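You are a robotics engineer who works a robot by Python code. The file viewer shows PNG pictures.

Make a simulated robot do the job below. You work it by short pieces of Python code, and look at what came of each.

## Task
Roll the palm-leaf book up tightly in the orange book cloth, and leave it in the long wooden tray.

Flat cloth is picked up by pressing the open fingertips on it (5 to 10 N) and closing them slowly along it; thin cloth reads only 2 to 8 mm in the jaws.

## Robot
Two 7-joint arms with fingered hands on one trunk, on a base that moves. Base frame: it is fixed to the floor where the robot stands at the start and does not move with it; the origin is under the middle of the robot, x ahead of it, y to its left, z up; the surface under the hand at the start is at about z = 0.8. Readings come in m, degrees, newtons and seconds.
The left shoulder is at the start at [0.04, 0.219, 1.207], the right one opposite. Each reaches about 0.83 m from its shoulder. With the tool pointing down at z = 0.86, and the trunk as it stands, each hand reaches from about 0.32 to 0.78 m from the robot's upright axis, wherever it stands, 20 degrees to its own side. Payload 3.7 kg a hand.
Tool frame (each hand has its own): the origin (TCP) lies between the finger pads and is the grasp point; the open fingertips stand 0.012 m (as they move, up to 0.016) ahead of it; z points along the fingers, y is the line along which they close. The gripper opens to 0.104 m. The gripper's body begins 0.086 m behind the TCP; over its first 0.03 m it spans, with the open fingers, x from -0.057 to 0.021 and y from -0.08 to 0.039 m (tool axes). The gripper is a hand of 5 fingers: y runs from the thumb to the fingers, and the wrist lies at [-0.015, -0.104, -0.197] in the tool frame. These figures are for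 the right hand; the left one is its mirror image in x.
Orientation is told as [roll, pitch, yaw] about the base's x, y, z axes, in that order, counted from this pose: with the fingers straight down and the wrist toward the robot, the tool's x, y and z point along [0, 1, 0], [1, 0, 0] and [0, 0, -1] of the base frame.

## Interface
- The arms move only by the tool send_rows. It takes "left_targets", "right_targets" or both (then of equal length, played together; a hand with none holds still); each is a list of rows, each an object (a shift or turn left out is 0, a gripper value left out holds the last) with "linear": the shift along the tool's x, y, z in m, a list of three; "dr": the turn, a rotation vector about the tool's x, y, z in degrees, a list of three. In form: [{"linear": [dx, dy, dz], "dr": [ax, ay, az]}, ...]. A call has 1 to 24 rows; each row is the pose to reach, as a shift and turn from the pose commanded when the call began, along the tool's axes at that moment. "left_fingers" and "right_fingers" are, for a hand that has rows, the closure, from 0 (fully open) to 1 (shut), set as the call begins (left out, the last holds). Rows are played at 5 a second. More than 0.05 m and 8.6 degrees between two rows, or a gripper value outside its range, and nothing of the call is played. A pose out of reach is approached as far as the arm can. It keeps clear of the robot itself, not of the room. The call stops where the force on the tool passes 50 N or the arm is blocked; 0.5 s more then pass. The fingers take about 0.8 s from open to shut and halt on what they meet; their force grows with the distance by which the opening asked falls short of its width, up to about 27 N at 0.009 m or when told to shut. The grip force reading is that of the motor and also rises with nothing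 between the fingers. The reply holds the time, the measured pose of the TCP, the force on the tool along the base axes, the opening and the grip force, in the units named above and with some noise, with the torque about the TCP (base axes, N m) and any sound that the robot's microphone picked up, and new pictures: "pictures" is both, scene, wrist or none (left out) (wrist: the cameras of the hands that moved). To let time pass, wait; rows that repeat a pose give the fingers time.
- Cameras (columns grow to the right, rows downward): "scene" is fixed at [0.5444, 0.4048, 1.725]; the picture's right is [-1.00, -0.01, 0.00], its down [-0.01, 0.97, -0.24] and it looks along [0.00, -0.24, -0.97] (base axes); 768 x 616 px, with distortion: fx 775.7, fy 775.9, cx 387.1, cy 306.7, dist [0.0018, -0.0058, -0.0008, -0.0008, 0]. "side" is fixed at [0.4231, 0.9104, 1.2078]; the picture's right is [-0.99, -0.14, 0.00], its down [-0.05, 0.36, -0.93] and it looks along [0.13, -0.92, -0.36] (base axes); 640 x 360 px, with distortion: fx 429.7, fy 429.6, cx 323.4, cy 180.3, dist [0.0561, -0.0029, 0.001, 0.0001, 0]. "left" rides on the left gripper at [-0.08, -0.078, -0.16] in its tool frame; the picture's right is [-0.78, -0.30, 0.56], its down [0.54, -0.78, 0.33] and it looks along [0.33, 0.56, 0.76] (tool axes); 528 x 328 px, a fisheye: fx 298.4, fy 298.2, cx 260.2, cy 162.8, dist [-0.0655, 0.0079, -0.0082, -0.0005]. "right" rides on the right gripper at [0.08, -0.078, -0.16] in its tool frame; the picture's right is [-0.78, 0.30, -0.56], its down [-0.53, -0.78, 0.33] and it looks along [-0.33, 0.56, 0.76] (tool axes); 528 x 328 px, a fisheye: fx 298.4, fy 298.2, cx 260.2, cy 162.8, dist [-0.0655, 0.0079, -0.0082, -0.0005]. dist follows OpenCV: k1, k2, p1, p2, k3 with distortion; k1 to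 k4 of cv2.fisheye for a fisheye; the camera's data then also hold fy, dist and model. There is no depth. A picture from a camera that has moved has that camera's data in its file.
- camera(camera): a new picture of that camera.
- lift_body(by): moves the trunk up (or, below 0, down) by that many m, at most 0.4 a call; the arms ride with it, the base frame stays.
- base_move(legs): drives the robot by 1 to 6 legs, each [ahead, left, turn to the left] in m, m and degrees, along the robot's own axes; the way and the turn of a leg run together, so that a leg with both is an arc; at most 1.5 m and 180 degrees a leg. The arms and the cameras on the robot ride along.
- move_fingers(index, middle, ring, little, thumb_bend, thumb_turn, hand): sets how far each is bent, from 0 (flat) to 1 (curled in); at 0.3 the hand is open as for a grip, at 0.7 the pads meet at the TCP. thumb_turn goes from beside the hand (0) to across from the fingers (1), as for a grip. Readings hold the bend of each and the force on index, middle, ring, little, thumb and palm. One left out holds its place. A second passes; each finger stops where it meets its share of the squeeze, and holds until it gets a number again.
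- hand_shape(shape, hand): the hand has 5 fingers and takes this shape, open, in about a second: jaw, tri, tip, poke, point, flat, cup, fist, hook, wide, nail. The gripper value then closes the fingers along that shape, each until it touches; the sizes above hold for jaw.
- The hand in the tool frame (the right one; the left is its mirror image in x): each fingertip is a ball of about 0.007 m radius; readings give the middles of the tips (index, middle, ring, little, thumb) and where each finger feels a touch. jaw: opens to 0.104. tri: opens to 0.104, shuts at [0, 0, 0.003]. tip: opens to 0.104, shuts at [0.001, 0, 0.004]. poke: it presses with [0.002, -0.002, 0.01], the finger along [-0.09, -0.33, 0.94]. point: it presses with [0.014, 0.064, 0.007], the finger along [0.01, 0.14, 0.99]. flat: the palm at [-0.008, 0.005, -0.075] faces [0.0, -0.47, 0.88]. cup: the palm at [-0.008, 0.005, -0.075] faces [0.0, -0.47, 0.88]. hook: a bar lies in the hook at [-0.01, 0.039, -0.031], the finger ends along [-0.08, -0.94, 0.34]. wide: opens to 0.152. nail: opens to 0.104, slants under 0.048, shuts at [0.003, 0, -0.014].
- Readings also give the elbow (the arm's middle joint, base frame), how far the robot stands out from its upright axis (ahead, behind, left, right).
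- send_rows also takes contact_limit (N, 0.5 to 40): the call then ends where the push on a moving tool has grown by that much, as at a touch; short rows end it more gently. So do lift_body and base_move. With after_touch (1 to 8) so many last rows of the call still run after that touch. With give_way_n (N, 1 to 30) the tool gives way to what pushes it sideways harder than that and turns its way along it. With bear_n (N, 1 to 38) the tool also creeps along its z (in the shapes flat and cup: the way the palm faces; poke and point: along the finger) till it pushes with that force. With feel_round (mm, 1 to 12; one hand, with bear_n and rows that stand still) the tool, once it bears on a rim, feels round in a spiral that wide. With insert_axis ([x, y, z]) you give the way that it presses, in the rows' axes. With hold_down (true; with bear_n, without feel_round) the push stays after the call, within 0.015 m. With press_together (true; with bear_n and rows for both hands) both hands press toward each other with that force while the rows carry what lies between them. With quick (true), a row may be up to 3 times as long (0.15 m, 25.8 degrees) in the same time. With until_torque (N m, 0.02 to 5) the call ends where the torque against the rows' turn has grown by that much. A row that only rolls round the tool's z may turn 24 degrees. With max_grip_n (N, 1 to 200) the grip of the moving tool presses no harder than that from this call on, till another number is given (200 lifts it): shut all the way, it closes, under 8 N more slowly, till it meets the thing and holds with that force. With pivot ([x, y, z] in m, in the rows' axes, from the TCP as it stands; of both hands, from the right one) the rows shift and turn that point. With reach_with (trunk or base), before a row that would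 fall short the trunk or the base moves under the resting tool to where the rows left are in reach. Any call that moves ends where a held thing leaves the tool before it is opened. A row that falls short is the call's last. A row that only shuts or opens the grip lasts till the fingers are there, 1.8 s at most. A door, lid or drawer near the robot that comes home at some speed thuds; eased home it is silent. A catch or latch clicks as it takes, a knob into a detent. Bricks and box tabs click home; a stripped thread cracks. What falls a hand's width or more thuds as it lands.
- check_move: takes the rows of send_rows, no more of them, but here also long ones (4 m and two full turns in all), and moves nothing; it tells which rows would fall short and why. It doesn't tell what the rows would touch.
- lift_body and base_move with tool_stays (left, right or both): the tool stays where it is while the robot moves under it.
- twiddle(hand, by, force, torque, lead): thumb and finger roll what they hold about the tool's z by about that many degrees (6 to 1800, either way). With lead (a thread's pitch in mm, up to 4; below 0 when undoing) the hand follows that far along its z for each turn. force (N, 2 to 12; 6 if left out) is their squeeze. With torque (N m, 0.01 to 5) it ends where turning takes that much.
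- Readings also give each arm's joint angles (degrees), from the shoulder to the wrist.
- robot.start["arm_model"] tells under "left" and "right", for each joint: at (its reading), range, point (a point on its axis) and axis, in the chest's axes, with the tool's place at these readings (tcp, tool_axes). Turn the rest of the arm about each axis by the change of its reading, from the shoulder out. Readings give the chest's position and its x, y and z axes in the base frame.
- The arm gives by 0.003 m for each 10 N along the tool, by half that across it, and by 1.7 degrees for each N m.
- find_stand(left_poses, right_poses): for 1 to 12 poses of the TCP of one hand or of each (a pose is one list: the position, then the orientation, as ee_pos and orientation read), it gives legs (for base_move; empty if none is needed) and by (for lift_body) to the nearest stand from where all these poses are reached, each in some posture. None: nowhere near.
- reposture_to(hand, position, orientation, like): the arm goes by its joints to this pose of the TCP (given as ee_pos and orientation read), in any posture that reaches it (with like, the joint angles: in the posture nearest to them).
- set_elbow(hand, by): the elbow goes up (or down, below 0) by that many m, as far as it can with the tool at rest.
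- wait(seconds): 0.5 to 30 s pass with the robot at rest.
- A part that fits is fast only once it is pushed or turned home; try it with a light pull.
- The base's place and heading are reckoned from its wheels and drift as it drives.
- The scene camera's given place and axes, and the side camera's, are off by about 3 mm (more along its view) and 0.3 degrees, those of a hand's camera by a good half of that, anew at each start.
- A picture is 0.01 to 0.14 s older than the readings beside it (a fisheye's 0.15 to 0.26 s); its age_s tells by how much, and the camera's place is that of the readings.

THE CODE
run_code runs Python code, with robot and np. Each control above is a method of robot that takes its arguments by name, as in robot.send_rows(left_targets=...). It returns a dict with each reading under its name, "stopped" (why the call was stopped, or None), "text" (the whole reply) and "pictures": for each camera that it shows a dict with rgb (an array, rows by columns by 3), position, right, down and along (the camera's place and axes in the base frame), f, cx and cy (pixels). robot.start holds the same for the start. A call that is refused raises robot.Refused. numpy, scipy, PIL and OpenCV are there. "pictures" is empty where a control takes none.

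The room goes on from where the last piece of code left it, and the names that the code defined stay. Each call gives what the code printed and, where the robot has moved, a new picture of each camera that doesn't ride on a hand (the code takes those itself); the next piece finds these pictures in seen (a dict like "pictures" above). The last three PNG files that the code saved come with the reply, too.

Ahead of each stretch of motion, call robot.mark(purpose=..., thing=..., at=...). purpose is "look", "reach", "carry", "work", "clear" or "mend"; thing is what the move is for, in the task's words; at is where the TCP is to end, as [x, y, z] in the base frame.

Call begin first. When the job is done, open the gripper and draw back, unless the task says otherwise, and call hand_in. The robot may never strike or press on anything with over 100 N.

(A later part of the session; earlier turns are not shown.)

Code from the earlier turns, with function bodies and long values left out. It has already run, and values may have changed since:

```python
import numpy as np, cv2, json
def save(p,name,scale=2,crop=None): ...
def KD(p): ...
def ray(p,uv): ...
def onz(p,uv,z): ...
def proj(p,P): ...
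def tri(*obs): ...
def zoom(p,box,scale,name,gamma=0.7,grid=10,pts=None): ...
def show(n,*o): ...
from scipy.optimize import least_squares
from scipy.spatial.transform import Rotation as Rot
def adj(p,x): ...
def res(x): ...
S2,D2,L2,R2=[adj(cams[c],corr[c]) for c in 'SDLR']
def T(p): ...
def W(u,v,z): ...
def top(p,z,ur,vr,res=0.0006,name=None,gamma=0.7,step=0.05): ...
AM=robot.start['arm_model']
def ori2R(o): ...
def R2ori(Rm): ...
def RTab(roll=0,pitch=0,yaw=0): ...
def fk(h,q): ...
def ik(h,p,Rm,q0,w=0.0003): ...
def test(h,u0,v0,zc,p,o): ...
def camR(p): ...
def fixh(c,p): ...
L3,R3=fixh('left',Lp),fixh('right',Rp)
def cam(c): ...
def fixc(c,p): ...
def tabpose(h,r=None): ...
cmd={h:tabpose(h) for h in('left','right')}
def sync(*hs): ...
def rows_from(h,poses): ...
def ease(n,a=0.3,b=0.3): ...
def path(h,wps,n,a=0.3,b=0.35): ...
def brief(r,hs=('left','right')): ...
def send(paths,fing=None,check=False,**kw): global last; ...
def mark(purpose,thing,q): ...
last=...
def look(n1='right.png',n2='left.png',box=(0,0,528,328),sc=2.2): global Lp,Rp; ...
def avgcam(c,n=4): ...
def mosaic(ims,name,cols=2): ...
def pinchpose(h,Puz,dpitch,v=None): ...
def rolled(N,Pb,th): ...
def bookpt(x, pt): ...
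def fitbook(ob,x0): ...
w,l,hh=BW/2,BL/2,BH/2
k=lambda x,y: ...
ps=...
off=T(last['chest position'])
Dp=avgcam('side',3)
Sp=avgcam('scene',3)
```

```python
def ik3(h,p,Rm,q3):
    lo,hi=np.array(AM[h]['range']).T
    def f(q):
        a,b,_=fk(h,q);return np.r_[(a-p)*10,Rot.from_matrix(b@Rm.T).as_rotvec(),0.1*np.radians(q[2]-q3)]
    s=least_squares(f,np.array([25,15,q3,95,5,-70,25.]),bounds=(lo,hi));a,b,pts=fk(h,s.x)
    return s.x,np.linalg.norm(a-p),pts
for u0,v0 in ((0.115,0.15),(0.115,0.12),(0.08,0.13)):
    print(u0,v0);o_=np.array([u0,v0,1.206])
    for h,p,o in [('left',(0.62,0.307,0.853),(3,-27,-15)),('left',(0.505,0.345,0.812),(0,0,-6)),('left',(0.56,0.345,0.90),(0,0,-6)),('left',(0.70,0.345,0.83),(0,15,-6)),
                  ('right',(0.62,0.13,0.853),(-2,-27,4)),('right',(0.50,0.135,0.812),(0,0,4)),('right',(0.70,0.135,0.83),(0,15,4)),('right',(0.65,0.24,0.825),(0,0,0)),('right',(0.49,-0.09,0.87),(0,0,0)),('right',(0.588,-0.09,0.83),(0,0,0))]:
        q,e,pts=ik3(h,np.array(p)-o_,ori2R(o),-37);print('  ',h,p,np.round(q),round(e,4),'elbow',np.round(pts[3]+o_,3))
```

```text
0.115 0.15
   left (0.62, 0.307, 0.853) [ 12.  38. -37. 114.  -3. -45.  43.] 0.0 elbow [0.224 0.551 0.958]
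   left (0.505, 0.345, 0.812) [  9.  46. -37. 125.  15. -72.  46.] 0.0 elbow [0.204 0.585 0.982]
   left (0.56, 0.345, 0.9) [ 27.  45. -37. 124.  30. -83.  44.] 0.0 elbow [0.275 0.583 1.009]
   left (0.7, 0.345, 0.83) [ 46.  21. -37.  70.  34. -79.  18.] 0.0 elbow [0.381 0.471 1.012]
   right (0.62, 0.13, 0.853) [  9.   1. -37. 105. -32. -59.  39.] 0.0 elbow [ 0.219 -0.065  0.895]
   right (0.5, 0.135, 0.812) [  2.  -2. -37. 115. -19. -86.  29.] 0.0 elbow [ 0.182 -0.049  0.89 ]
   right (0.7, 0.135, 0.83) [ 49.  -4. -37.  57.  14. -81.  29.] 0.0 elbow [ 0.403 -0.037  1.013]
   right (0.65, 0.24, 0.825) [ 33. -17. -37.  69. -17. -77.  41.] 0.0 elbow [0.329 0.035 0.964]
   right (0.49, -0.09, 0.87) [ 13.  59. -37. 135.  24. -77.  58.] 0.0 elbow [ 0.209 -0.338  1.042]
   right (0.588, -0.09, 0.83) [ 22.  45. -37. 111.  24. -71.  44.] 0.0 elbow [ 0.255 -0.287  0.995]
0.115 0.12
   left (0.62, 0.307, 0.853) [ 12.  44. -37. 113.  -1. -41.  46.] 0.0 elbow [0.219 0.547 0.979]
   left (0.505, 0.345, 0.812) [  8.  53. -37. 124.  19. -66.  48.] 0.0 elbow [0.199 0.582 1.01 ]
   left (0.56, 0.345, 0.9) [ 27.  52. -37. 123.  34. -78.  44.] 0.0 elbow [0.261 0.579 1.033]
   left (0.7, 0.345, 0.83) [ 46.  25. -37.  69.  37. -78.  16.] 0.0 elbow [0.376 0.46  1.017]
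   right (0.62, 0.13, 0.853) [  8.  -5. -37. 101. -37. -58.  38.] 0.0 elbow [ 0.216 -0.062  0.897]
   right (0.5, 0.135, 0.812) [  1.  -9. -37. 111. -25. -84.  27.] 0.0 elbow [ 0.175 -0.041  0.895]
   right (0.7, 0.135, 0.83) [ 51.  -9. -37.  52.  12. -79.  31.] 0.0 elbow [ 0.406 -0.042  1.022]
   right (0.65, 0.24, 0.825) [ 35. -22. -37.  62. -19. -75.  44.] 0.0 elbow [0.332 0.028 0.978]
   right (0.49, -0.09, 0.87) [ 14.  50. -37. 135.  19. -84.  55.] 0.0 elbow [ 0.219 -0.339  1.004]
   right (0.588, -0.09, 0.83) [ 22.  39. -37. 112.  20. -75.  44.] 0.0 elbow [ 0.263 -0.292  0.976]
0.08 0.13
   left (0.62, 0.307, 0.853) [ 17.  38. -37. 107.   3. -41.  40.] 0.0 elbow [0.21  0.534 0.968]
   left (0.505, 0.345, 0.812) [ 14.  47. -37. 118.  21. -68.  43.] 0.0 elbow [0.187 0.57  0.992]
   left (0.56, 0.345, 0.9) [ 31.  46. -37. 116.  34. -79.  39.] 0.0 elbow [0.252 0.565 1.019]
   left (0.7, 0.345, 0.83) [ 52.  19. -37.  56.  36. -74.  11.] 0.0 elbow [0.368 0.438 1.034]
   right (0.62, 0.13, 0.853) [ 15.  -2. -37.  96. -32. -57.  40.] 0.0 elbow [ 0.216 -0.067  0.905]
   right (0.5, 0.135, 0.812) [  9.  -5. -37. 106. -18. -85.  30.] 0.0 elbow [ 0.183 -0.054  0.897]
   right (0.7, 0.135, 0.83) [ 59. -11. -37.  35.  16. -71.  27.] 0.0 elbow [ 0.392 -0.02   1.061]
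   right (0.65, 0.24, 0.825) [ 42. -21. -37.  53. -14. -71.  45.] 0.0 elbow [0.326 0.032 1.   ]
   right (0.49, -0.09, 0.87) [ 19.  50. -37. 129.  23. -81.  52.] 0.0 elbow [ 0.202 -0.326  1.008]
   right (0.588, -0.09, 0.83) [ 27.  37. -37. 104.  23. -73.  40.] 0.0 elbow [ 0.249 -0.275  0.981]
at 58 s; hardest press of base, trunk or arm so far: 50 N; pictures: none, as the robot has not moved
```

```python
def jac(h,q):
    m=AM[h];Rm=np.eye(3);t=np.zeros(3);ps_=[];ax=[]
    for i in range(7):
        p=np.array(m['point'][i]);a=np.array(m['axis'][i]);a=a/np.linalg.norm(a)
        ps_.append(Rm@p+t);ax.append(Rm@a)
        Ri=Rot.from_rotvec(a*np.radians(q[i]-m['at'][i])).as_matrix();t=t+Rm@(p-Ri@p);Rm=Rm@Ri
    tcp=Rm@np.array(m['tcp'])+t
    return np.array([np.r_[np.cross(a,tcp-p),a] for a,p in zip(ax,ps_)]).T,tcp,Rm@np.array(m['tool_axes']).T,ps_
def track(h,q,poses,o_,Wt=np.ones(7),sub=6):
    q=np.array(q,float);out=[]
    for pz in poses:
        p1=np.array(pz[:3])-o_;R1=ori2R(pz[3:])
        for k_ in range(sub+2):
            J,p,Rm,pts=jac(h,q);fr=1/max(1,sub-k_)
            e=np.r_[p1-p,Rot.from_matrix(R1@Rm.T).as_rotvec()]*fr
            Jw=J*Wt;q+=np.degrees(Wt*(Jw.T@np.linalg.solve(Jw@Jw.T+1e-6*np.eye(6),e)))
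        out.append((q.copy(),jac(h,q)[3][3]+o_))
    return out
o_=np.array([0.113,0.240,1.206])
data=[('right',[35.5,-10.1,-39.6,109.6,-9.6,-114.6,35.9],[(0.76,0.05,0.94,0,-5,5),(0.8352,-0.0206,0.8383,-0.3,-8.3,5.9)],[55.9,16.2,-31.2,37.3,36.0,-42.0,-2.6]),
('right',[59.1,7.3,-31.6,23.3,28.8,-26.8,2.6],[(0.80,0.10,0.872,0,-15,2.4),(0.6629,0.2392,0.8365,-0.3,-15.1,-0.7)],[29.3,4.0,-48.0,90.0,-15.3,-72.3,51.4]),
('right',[28.4,4.6,-48.3,88.7,-15.3,-69.7,51.5],[(0.675,0.222,0.868,0,-7,0.5),(0.7427,0.1326,0.8514,0.2,0,2.1)],[43.9,9.3,-35.0,71.9,13.5,-71.5,28.5]),
('right',[34.8,13.5,-35.1,85.7,10.6,-71.4,30.2],[(0.6512,0.1318,0.8714,-1,-19.4,4.2)],[21.2,19.0,-36.2,107.7,-5.4,-67.0,38.4]),
('left',[36.4,12.5,-36.0,83.3,17.8,-67.2,22.6],[(0.6509,0.3069,0.875,1.8,-19.3,-14.8)],[23.1,18.5,-38.0,106.8,1.1,-63.4,31.3]),
('left',[15.3,83.2,14.4,122.4,80.7,-87.2,30.5],[(0.60,0.55,1.04,0,0,-2),(0.6785,0.4695,0.933,0,0,-3.6)],[-63.3,142.6,35.1,98.9,60.8,-31.4,79.0])]
for h,q0,ps_,q1 in data:
    o=track(h,q0,ps_,o_,sub=15)[-1];print(h,np.round(o[0],1),q1,np.round(o[1],3),np.round(fk(h,np.array(q1))[2][3]+o_,3))
```

```text
right [ 53.1  11.6 -14.3  38.7  24.  -45.5  -8.6] [55.9, 16.2, -31.2, 37.3, 36.0, -42.0, -2.6] [ 0.413 -0.04   1.035] [ 0.416 -0.06   1.048]
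right [ 26.2   0.4 -42.5  88.8 -18.6 -70.6  46.3] [29.3, 4.0, -48.0, 90.0, -15.3, -72.3, 51.4] [0.305 0.03  0.928] [0.319 0.011 0.936]
right [ 44.6   9.4 -35.4  70.6  13.9 -71.3  28.6] [43.9, 9.3, -35.0, 71.9, 13.5, -71.5, 28.5] [ 0.384 -0.022  0.993] [ 0.382 -0.021  0.991]
right [ 21.5  19.  -36.3 107.3  -5.4 -67.2  38.7] [21.2, 19.0, -36.2, 107.7, -5.4, -67.0, 38.4] [ 0.278 -0.073  0.929] [ 0.277 -0.073  0.929]
left [ 23.2  17.7 -37.4 105.8   1.7 -63.   30. ] [23.1, 18.5, -38.0, 106.8, 1.1, -63.4, 31.3] [0.287 0.542 0.933] [0.286 0.546 0.933]
left [-63.6 143.5  34.6  97.6  61.5 -30.2  78.6] [-63.3, 142.6, 35.1, 98.9, 60.8, -31.4, 79.0] [0.393 0.636 1.309] [0.39 0.64 1.31]
at 58 s; hardest press of base, trunk or arm so far: 50 N; pictures: none, as the robot has not moved
```

```python
Rp=avgcam('right',2);Lp=avgcam('left',2)
ob=[(Rp,(-w,-l,hh),k(506,561)),(Rp,(-w,-l,-hh),k(454,601)),(Rp,(-w,l,hh),k(19,140)),(Rp,(-w,l,-hh),k(4,209)),
    (Lp,(-w,-l,hh),k(1049,214)),(Lp,(-w,-l,-hh),k(1071,286)),(Lp,(-w,l,hh),k(553,656)),(Lp,(-w,l,-hh),k(612,686))]
xb=fitbook(ob,[0.648,0.238,0.8175,0,-4,0])
def corners(xb):
    for nm,pt in [('near bottom R',(-w,-l,-hh)),('near bottom L',(-w,l,-hh)),('far top R',(w,-l,hh)),('far top L',(w,l,hh))]: print(nm,T(bookpt(xb,pt)))
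corners(xb)
print('tray corner',T(onz(Rp,k(588,584),0.816)),T(onz(Lp,k(1059,156),0.816)))
o_=T(last['chest position']);print(o_)
def sim(h,q,poses,o_,show=True):
    out=track(h,q,poses,o_)
    if show:
        for pz,(qq,el) in zip(poses,out): print('  ',h,np.round(pz,3),'q',np.round(qq),'elbow',np.round(el,3))
    return out[-1][0]
def swivel(h,q,o_,dv):
    q=np.array(q,float);v0=jac(h,q)[3][3][1];_,p,Rm,_=jac(h,q)
    for i in range(400):
        J,pp,RR,pts=jac(h,q)
        if abs(pts[3][1]-v0)>=abs(dv): break
        n=np.linalg.svd(J)[2][-1];d=jac(h,q+n*0.5)[3][3][1]-pts[3][1]
        q+=n*0.5*np.sign(d*dv);q=track(h,q,[np.r_[p+o_,R2ori(Rm)]],o_,sub=1)[-1][0]
    print('  swivel',h,np.round(q),np.round(jac(h,q)[3][3]+o_,3));return q
qL=sim('left',last['left_joint angles'],[(0.632,0.303,0.860,1,-16,-15),(0.622,0.307,0.852,-1,-8,-14),(0.60,0.307,0.852,-1,2,-14),(0.60,0.32,0.88,0,2,-10)],o_)
qR=sim('right',last['right_joint angles'],[(0.628,0.13,0.853,-2,-27,4),(0.60,0.13,0.856,-1,-20,4),(0.59,0.13,0.88,0,-10,4)],o_)
for dv in (0.09,):
    o2=o_-[0,dv,0]
    for tk in (0.0,0.06,0.10):
        print('tuck',tk)
        q=swivel('left',qL,o2,-tk) if tk else qL
        q=sim('left',q,[(0.55,0.30,0.87,0,0,-8),(0.505,0.345,0.812,0,0,-6),(0.56,0.345,0.90,0,0,-6),(0.70,0.345,0.83,0,10,-6)],o2)
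    for tk in (0.0,0.04):
        q=swivel('right',qR,o2,tk) if tk else qR
        q=sim('right',q,[(0.50,0.135,0.812,0,0,4),(0.56,0.135,0.90,0,0,4),(0.70,0.135,0.83,0,10,4),(0.65,0.24,0.825,0,0,0),(0.58,0.05,0.89,0,0,0),(0.50,-0.09,0.87,0,0,0),(0.588,-0.09,0.83,0,0,0)],o2)
```

```text
book [ 0.6438  0.2348  0.818   1.563  -3.055   0.3885] rms 0.6695237476555222
near bottom R [0.6168 0.1267 0.8006]
near bottom L [0.6284 0.3454 0.8021]
far top R [0.6591 0.1243 0.834 ]
far top L [0.6708 0.3429 0.8355]
tray corner [0.644  0.0801 0.816 ] [0.6473 0.0795 0.816 ]
[0.1161 0.2377 1.2063]
   left [  0.632   0.303   0.86    1.    -16.    -15.   ] q [ 22.  19. -38. 108.   3. -65.  31.] elbow [0.281 0.544 0.93 ]
   left [  0.622   0.307   0.852  -1.     -8.    -14.   ] q [ 24.  18. -37. 106.  10. -73.  29.] elbow [0.293 0.542 0.936]
   left [  0.6     0.307   0.852  -1.      2.    -14.   ] q [ 27.  17. -37. 105.  16. -84.  28.] elbow [0.31  0.533 0.942]
   left [  0.6    0.32   0.88   0.     2.   -10.  ] q [ 29.  17. -36. 109.  15. -91.  31.] elbow [0.319 0.534 0.948]
   right [  0.628   0.13    0.853  -2.    -27.      4.   ] q [ 12.  20. -37. 111. -20. -58.  45.] elbow [ 0.231 -0.078  0.913]
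   right [  0.6     0.13    0.856  -1.    -20.      4.   ] q [ 12.  21. -37. 116. -12. -68.  41.] elbow [ 0.232 -0.084  0.915]
   right [  0.59   0.13   0.88   0.   -10.     4.  ] q [ 18.  19. -34. 118.   0. -83.  36.] elbow [ 0.266 -0.077  0.924]
tuck 0.0
   left [ 0.55  0.3   0.87  0.    0.   -8.  ] q [ 17.  29. -29. 123.  17. -88.  32.] elbow [0.253 0.509 0.942]
   left [ 0.505  0.345  0.812  0.     0.    -6.   ] q [  1.  37. -25. 125.  14. -74.  34.] elbow [0.176 0.548 0.949]
   left [ 0.56   0.345  0.9    0.     0.    -6.   ] q [ 19.  35. -23. 124.  25. -89.  31.] elbow [0.258 0.538 0.962]
   left [ 0.7    0.345  0.83   0.    10.    -6.   ] q [ 40.  21. -31.  76.  28. -77.  17.] elbow [0.362 0.467 0.991]
tuck 0.06
  swivel left [ 22.   5. -24. 109.   5. -93.  17.] [0.292 0.383 0.922]
   left [ 0.55  0.3   0.87  0.    0.   -8.  ] q [ 10.  14. -17. 123.   9. -91.  15.] elbow [0.227 0.435 0.906]
   left [ 0.505  0.345  0.812  0.     0.    -6.   ] q [ -6.  20. -11. 125.  10. -78.  15.] elbow [0.145 0.467 0.907]
   left [ 0.56   0.345  0.9    0.     0.    -6.   ] q [ 13.  18. -10. 124.  16. -95.  14.] elbow [0.243 0.462 0.918]
   left [ 0.7    0.345  0.83   0.    10.    -6.   ] q [ 36.  12. -16.  76.  17. -82.   6.] elbow [0.355 0.423 0.968]
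tuck 0.1
  swivel left [ 19.  -3. -17. 109.  -1. -94.   8.] [0.278 0.343 0.916]
   left [ 0.55  0.3   0.87  0.    0.   -8.  ] q [  8.   5. -10. 123.   4. -93.   5.] elbow [0.217 0.387 0.897]
   left [ 0.505  0.345  0.812  0.     0.    -6.   ] q [ -7.   9.  -4. 125.   7. -80.   4.] elbow [0.136 0.415 0.894]
   left [ 0.56   0.345  0.9    0.     0.    -6.   ] q [ 12.   9.  -4. 124.  10. -98.   4.] elbow [0.24  0.413 0.905]
   left [ 0.7    0.345  0.83   0.    10.    -6.   ] q [ 35.   6.  -8.  76.  10. -83.   0.] elbow [0.353 0.394 0.961]
   right [0.5   0.135 0.812 0.    0.    4.   ] q [ 11.   8. -48. 114. -12. -90.  43.] elbow [ 0.23  -0.102  0.899]
   right [0.56  0.135 0.9   0.    0.    4.   ] q [  25.    2.  -41.  113.   -4. -101.   36.] elbow [ 0.305 -0.071  0.926]
   right [ 0.7    0.135  0.83   0.    10.     4.   ] q [ 44.  -5. -33.  63.   7. -80.  28.] elbow [ 0.385 -0.034  0.992]
   right [0.65  0.24  0.825 0.    0.    0.   ] q [ 36. -14. -43.  69. -11. -78.  46.] elbow [0.345 0.018 0.969]
   right [0.58 0.05 0.89 0.   0.   0.  ] q [ 23.  11. -31. 116.   2. -98.  33.] elbow [ 0.291 -0.125  0.924]
   right [ 0.5  -0.09  0.87  0.    0.    0.  ] q [ -1.  33. -11. 133.  17. -88.  29.] elbow [ 0.171 -0.241  0.936]
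   right [ 0.588 -0.09   0.83   0.     0.     0.   ] q [ 11.  28. -16. 112.  17. -79.  24.] elbow [ 0.229 -0.216  0.932]
  swivel right [ 14.  11. -27. 118.  -3. -83.  26.] [ 0.246 -0.127  0.906]
   right [0.5   0.135 0.812 0.    0.    4.   ] q [  5.   1. -41. 114. -17. -87.  34.] elbow [ 0.198 -0.068  0.892]
   right [0.56  0.135 0.9   0.    0.    4.   ] q [  20.   -5.  -34.  113.  -11. -100.   27.] elbow [ 0.279 -0.035  0.917]
   right [ 0.7    0.135  0.83   0.    10.     4.   ] q [ 41. -10. -24.  63.  -1. -80.  22.] elbow [ 0.375 -0.012  0.986]
   right [0.65  0.24  0.825 0.    0.    0.   ] q [ 32. -19. -36.  69. -18. -77.  40.] elbow [0.326 0.039 0.964]
   right [0.58 0.05 0.89 0.   0.   0.  ] q [ 18.   3. -24. 116.  -5. -97.  23.] elbow [ 0.272 -0.082  0.911]
   right [ 0.5  -0.09  0.87  0.    0.    0.  ] q [ -2.  20.  -4. 133.  13. -91.  16.] elbow [ 0.162 -0.182  0.907]
   right [ 0.588 -0.09   0.83   0.     0.     0.   ] q [  9.  18.  -8. 112.  12. -81.  13.] elbow [ 0.222 -0.167  0.91 ]
at 58 s; hardest press of base, trunk or arm so far: 50 N; pictures: none, as the robot has not moved
```

```python
sync()
ps={'right':path('right',[[0.6268,0.129,0.852,-1.5,-22,4.3]],7),
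    'left':path('left',[[0.636,0.301,0.862,1.8,-19,-15.2],[0.6255,0.306,0.852,-0.5,-10,-14.3]],7)}
o=track('left',last['left_joint angles'],ps['left'],o_);print(np.round([x[1] for x in o],3))
mark('mend','orange book cloth over the palm-leaf book',ps['left'][-1])
r=send(ps)
look()
```

```text
[[0.261 0.539 0.92 ]
 [0.267 0.542 0.924]
 [0.275 0.544 0.927]
 [0.281 0.544 0.93 ]
 [0.287 0.544 0.933]
 [0.29  0.543 0.934]
 [0.291 0.543 0.934]]
t 59.7 stopped None
right pose [  0.6254   0.1303   0.8532  -1.5    -22.1      4.3   ] F [ 0.4 -0.  -0.3] w 0.0001 gf 13.7 ff [0.0, 0.0, 0.0, 0.0, 0.0, 0.0] 
   q [14.4, 20.0, -36.9, 111.1, -12.1, -63.0, 41.1] elbow [ 0.24  -0.076  0.919]
left pose [  0.6253   0.306    0.8522  -0.6    -10.4    -14.1   ] F [1.8 0.6 0.4] w 0.0 gf 10.0 ff [0.0, 0.0, 0.1, 0.0, 0.0, 0.0] 
   q [22.8, 18.0, -37.1, 107.0, 7.3, -70.8, 29.7] elbow [0.29  0.542 0.932]
["left joints allow a turn about the tool's z of: [210.0, -60.0]", "right joints allow a turn about the tool's z of: [50.0, -260.0]", 'hardest press of base, trunk or arm so far: 50 N', 'stops so far: 1']
at 60 s; hardest press of base, trunk or arm so far: 50 N; pictures: scene, side, right.png, left.png
```

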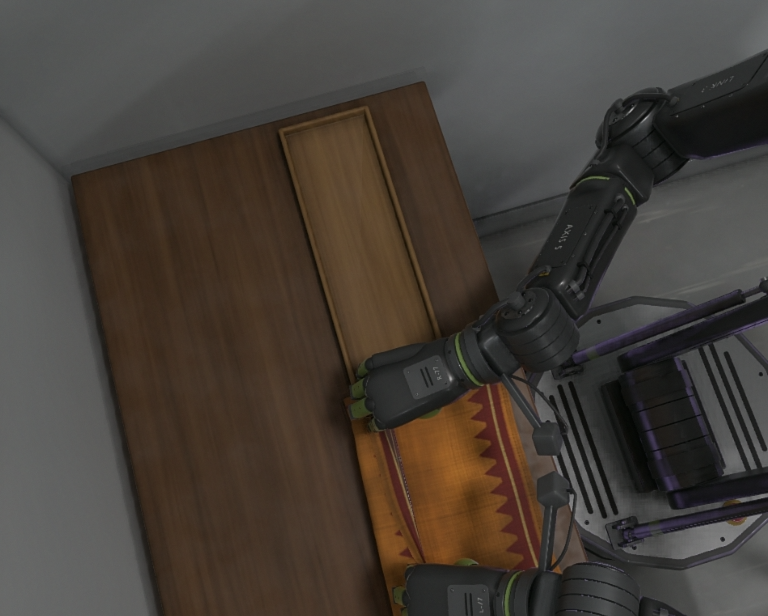

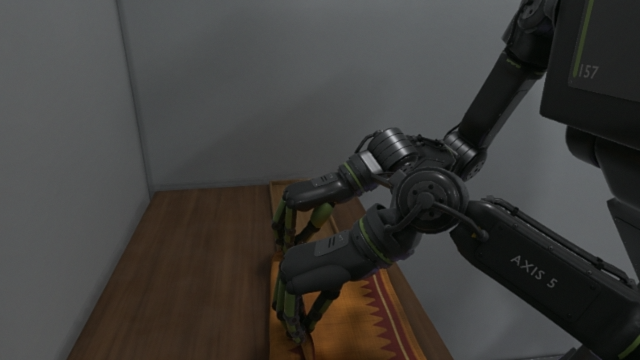

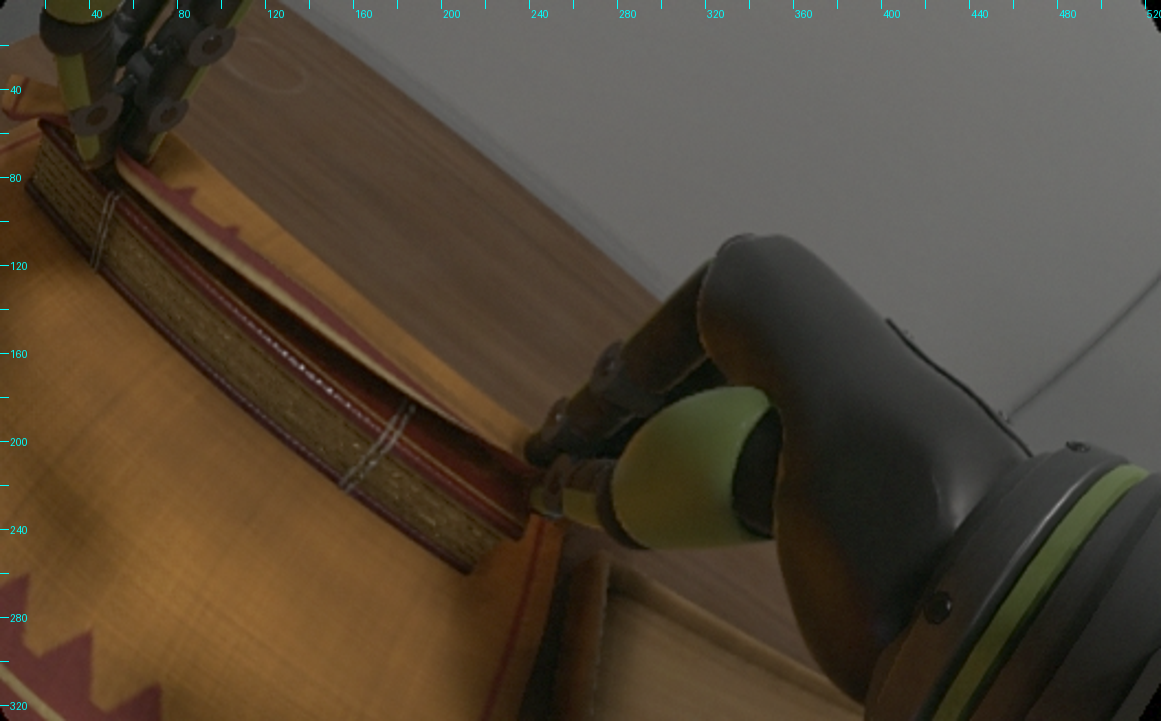

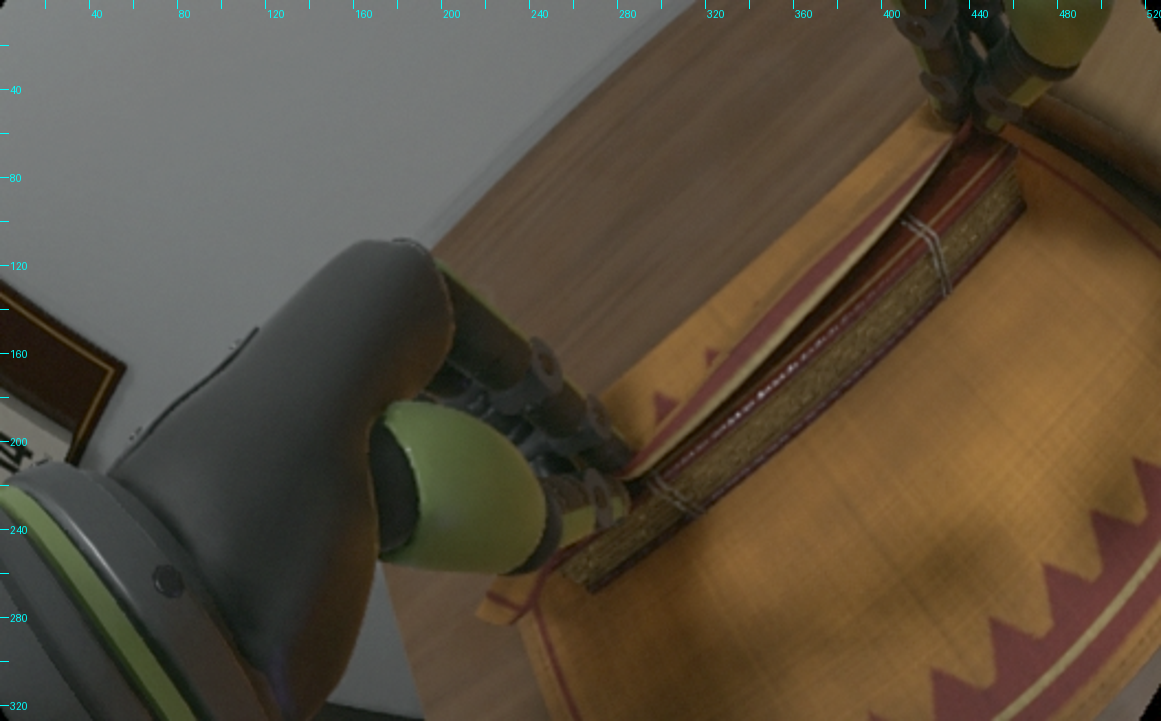

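```python
sync()
ps={'right':path('right',[[0.612,0.1303,0.8485,-0.8,-11,4.2],[0.588,0.131,0.848,0,-3,4]],7,a=0.25,b=0.35),
    'left':path('left',[[0.614,0.306,0.8485,-1,-3,-14],[0.596,0.307,0.848,-1,2,-13]],7,a=0.25,b=0.35)}
o=track('left',last['left_joint angles'],ps['left'],o_);print(np.round([x[1] for x in o],3))
mark('work','orange book cloth over the palm-leaf book',ps['right'][-1])
r=send(ps,{'right':0.8,'left':0.8})
look()
```

```text
[[0.29  0.54  0.933]
 [0.296 0.538 0.936]
 [0.301 0.535 0.937]
 [0.304 0.533 0.939]
 [0.305 0.532 0.939]
 [0.305 0.531 0.938]
 [0.305 0.531 0.938]]
t 61.6 stopped None
right pose [ 0.5874  0.1309  0.848   0.1    -3.1     4.    ] F [-0.7 -0.2  0.2] w 0.0199 gf 0.0 ff [0.1, 0.0, 0.0, 0.0, 0.0, 0.0] 
   q [19.6, 18.5, -34.7, 112.6, 5.0, -83.3, 34.8] elbow [ 0.27  -0.07   0.926]
left pose [  0.5951   0.3073   0.8498  -0.9      2.3    -13.3   ] F [ 0.2 -0.4  0. ] w 0.0216 gf 0.1 ff [0.1, 0.0, 0.1, 0.1, 0.0, 0.0] 
   q [26.2, 16.0, -36.9, 106.6, 14.1, -85.6, 29.1] elbow [0.304 0.533 0.938]
["left joints allow a turn about the tool's z of: [200.0, -70.0]", "right joints allow a turn about the tool's z of: [70.0, -220.0]", 'hardest press of base, trunk or arm so far: 50 N', 'stops so far: 1']
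at 62 s; hardest press of base, trunk or arm so far: 50 N; pictures: scene, side, right.png, left.png
```

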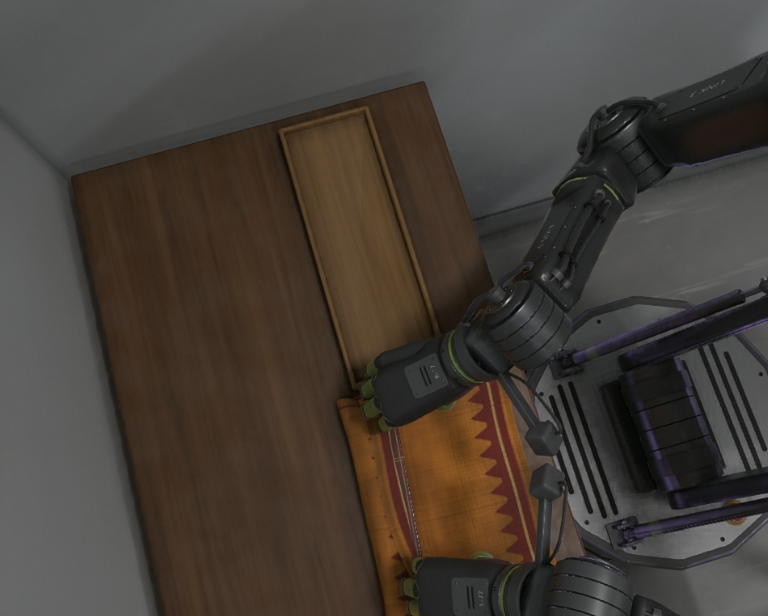

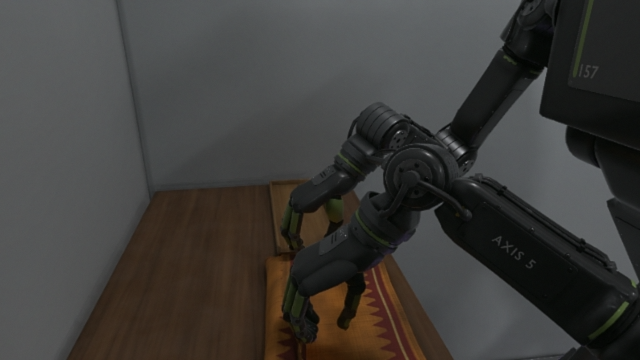

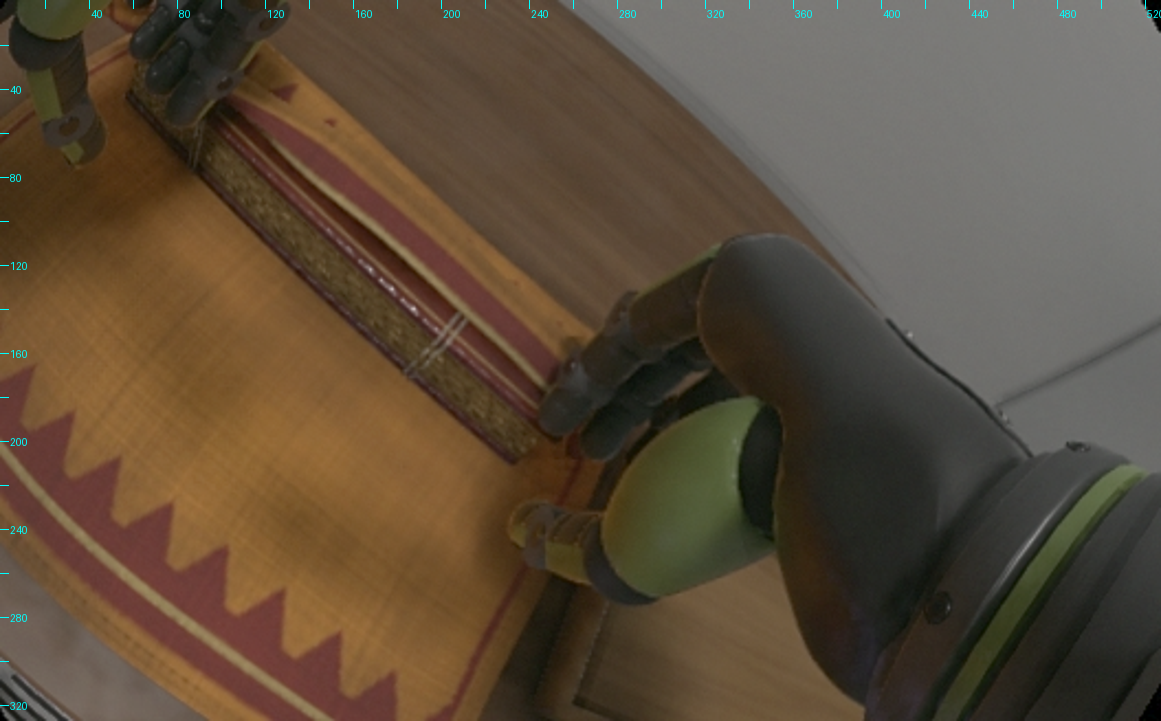

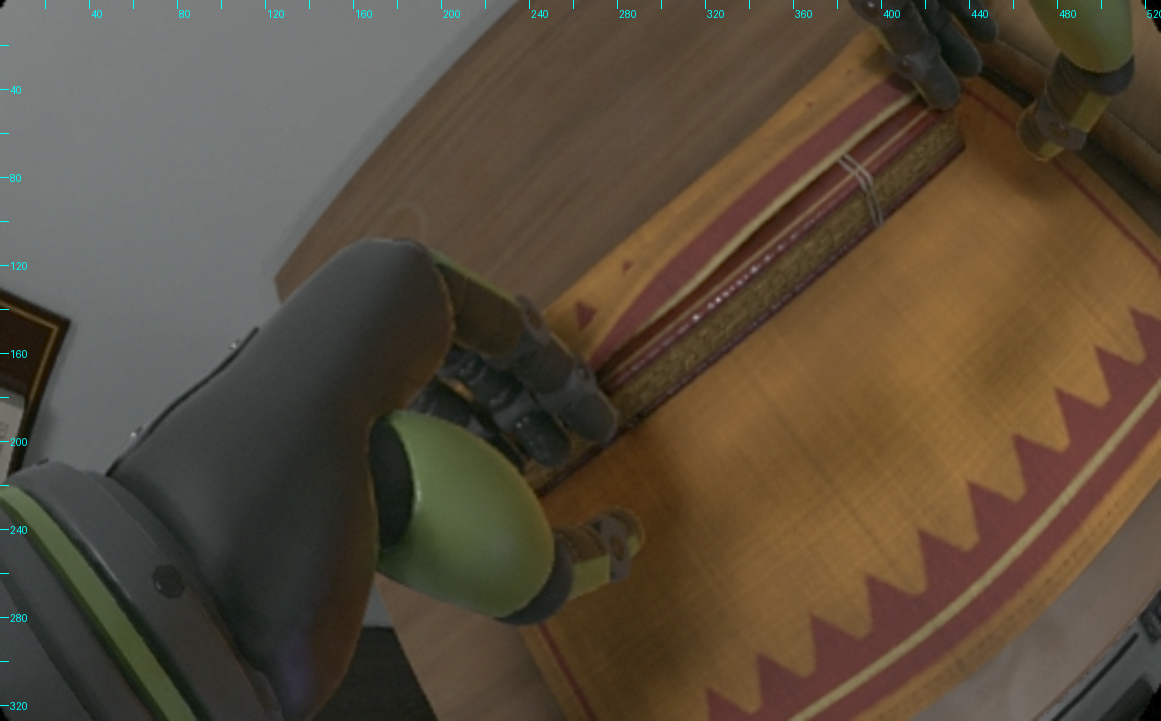

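```python
Rp=avgcam('right',3);Lp=avgcam('left',3);Sp=avgcam('scene',3);Dp=avgcam('side',3)
mosaic([top(p,0.836,(0.59,0.70),(0.07,0.41),0.0003,None,step=0.02,gamma=0.6) for p in (Rp,Lp,Sp)],'a.png',cols=1)
zoom(Dp,(240,220,380,360),6,'b.png',0.55)
mosaic([zoom(Rp,(40,0,160,100),5.5,None,0.55),zoom(Lp,(360,0,480,100),5.5,None,0.55)],'c.png')
```

```text
at 62 s; hardest press of base, trunk or arm so far: 50 N; pictures: a.png, b.png, c.png
```

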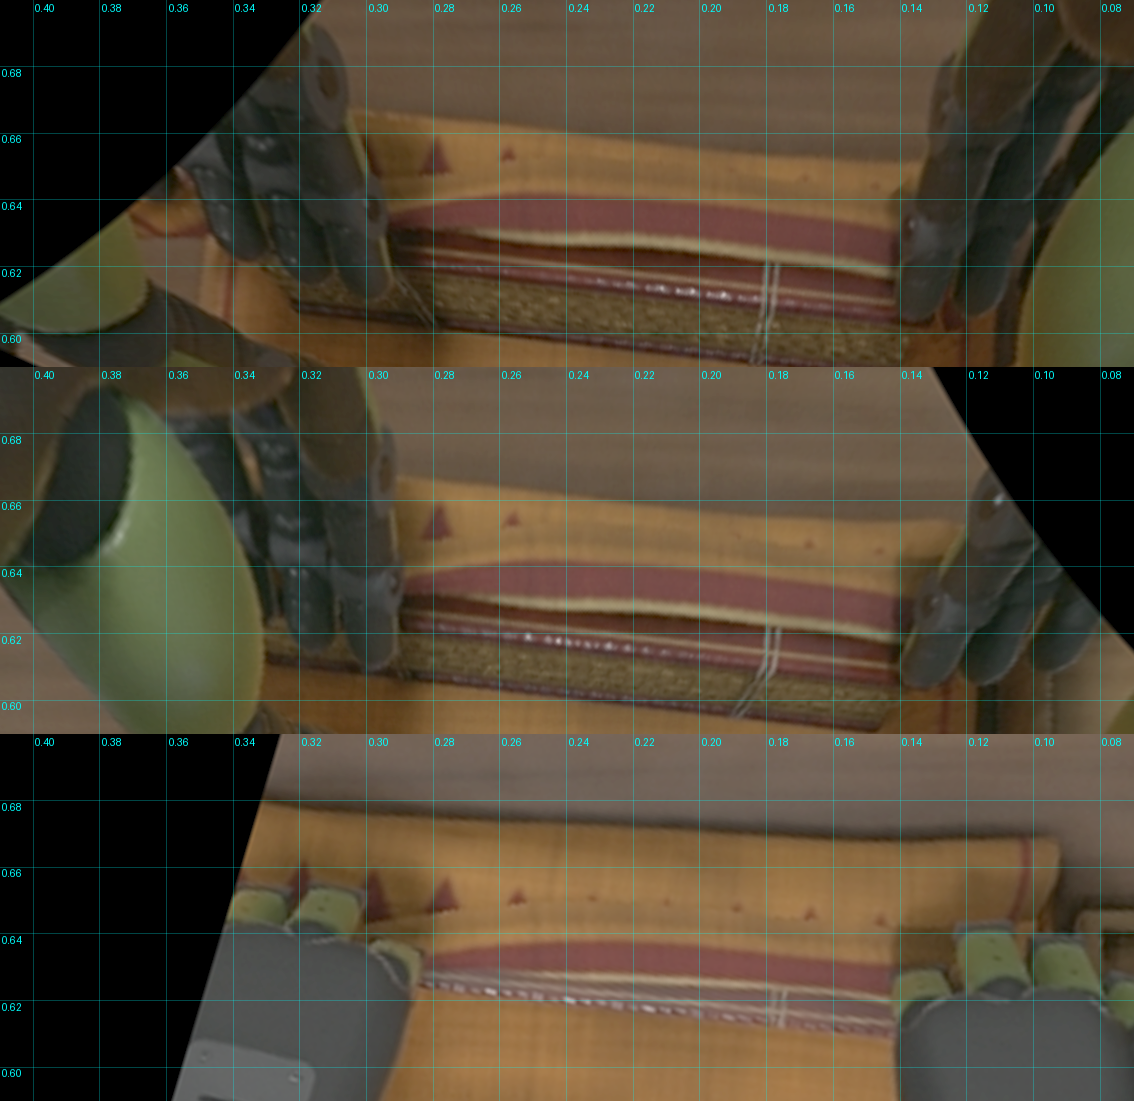

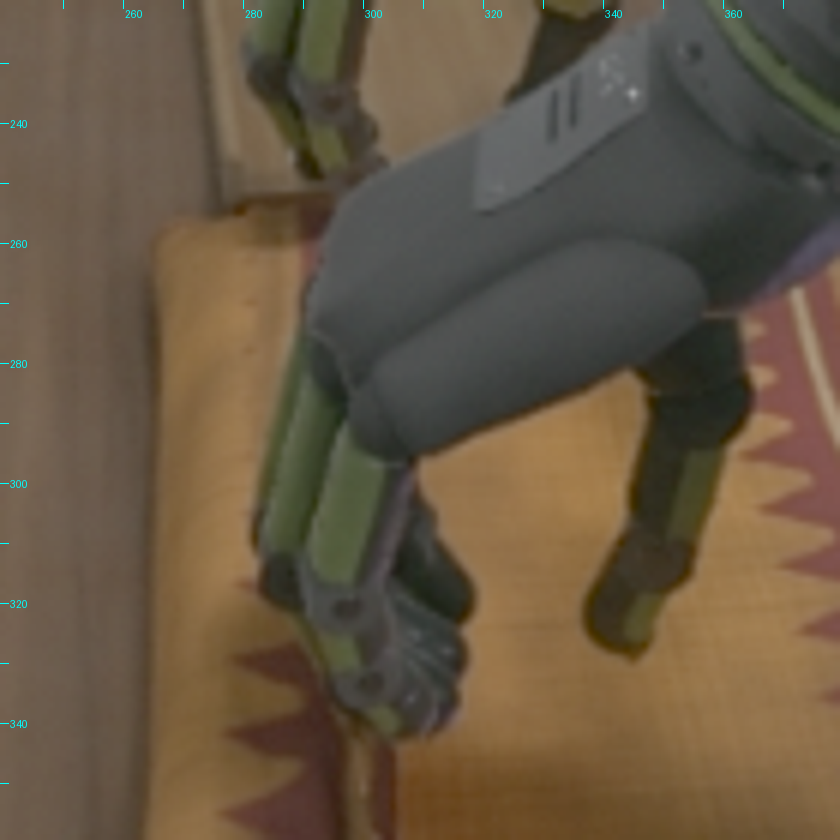

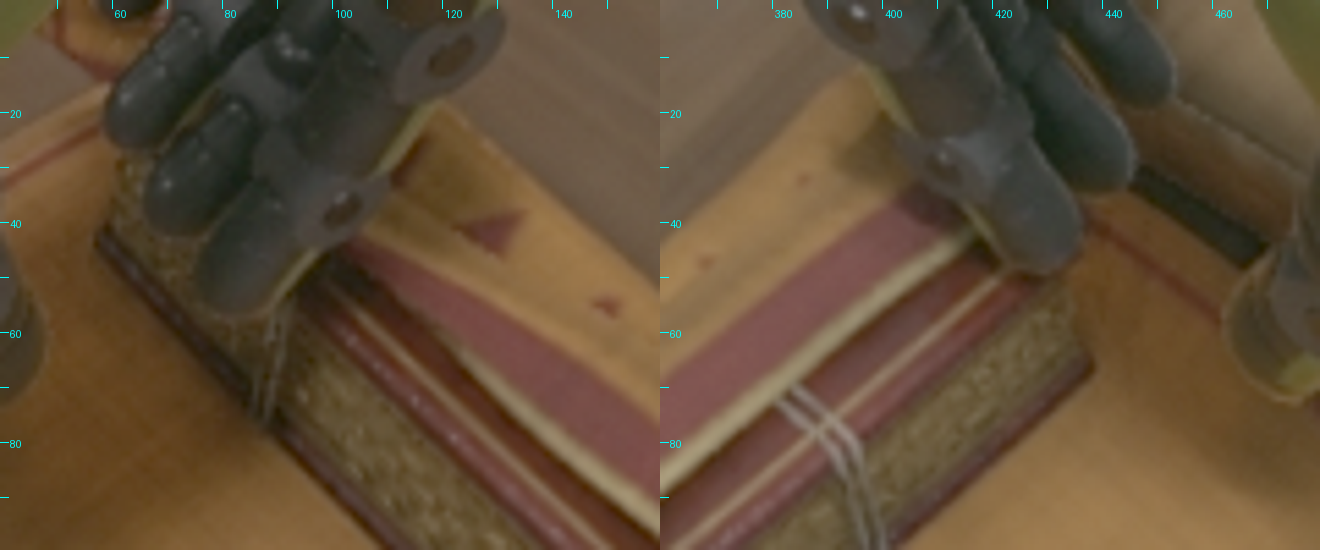

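```python
CV=0.0585
ob=[(Rp,(-w,-l,-hh),k(514,465)),(Rp,(-w,l,-hh),k(126,97)),(Lp,(-w,-l,-hh),k(966,148)),(Rp,(-w,-CV,hh),k(441,341)),(Lp,(-w,-CV,hh),k(867,181)),(Rp,(-w,-CV,-hh),k(408,377)),(Lp,(-w,-CV,-hh),k(879,224)),(Rp,(-w,CV,-hh),k(193,170))]
xb=fitbook(ob,[0.64,0.236,0.8175,0,-5,0]);corners(xb)
mosaic([top(p,0.8012,(0.44,0.66),(0.05,0.42),0.00035,None,step=0.02,gamma=0.6) for p in (Rp,Lp)],'a.png',cols=1)
top(Sp,0.8012,(0.43,0.72),(0.0,0.42),0.00035,'b.png',step=0.02,gamma=0.6)
```

```text
book [ 0.6389  0.2349  0.8184  2.8166 -6.5471 -0.489 ] rms 0.4981890182522339
near bottom R [0.6057 0.1284 0.8022]
near bottom L [0.6307 0.3459 0.8003]
far top R [0.6471 0.1239 0.8365]
far top L [0.6721 0.3415 0.8346]
at 62 s; hardest press of base, trunk or arm so far: 50 N; pictures: a.png, b.png
```

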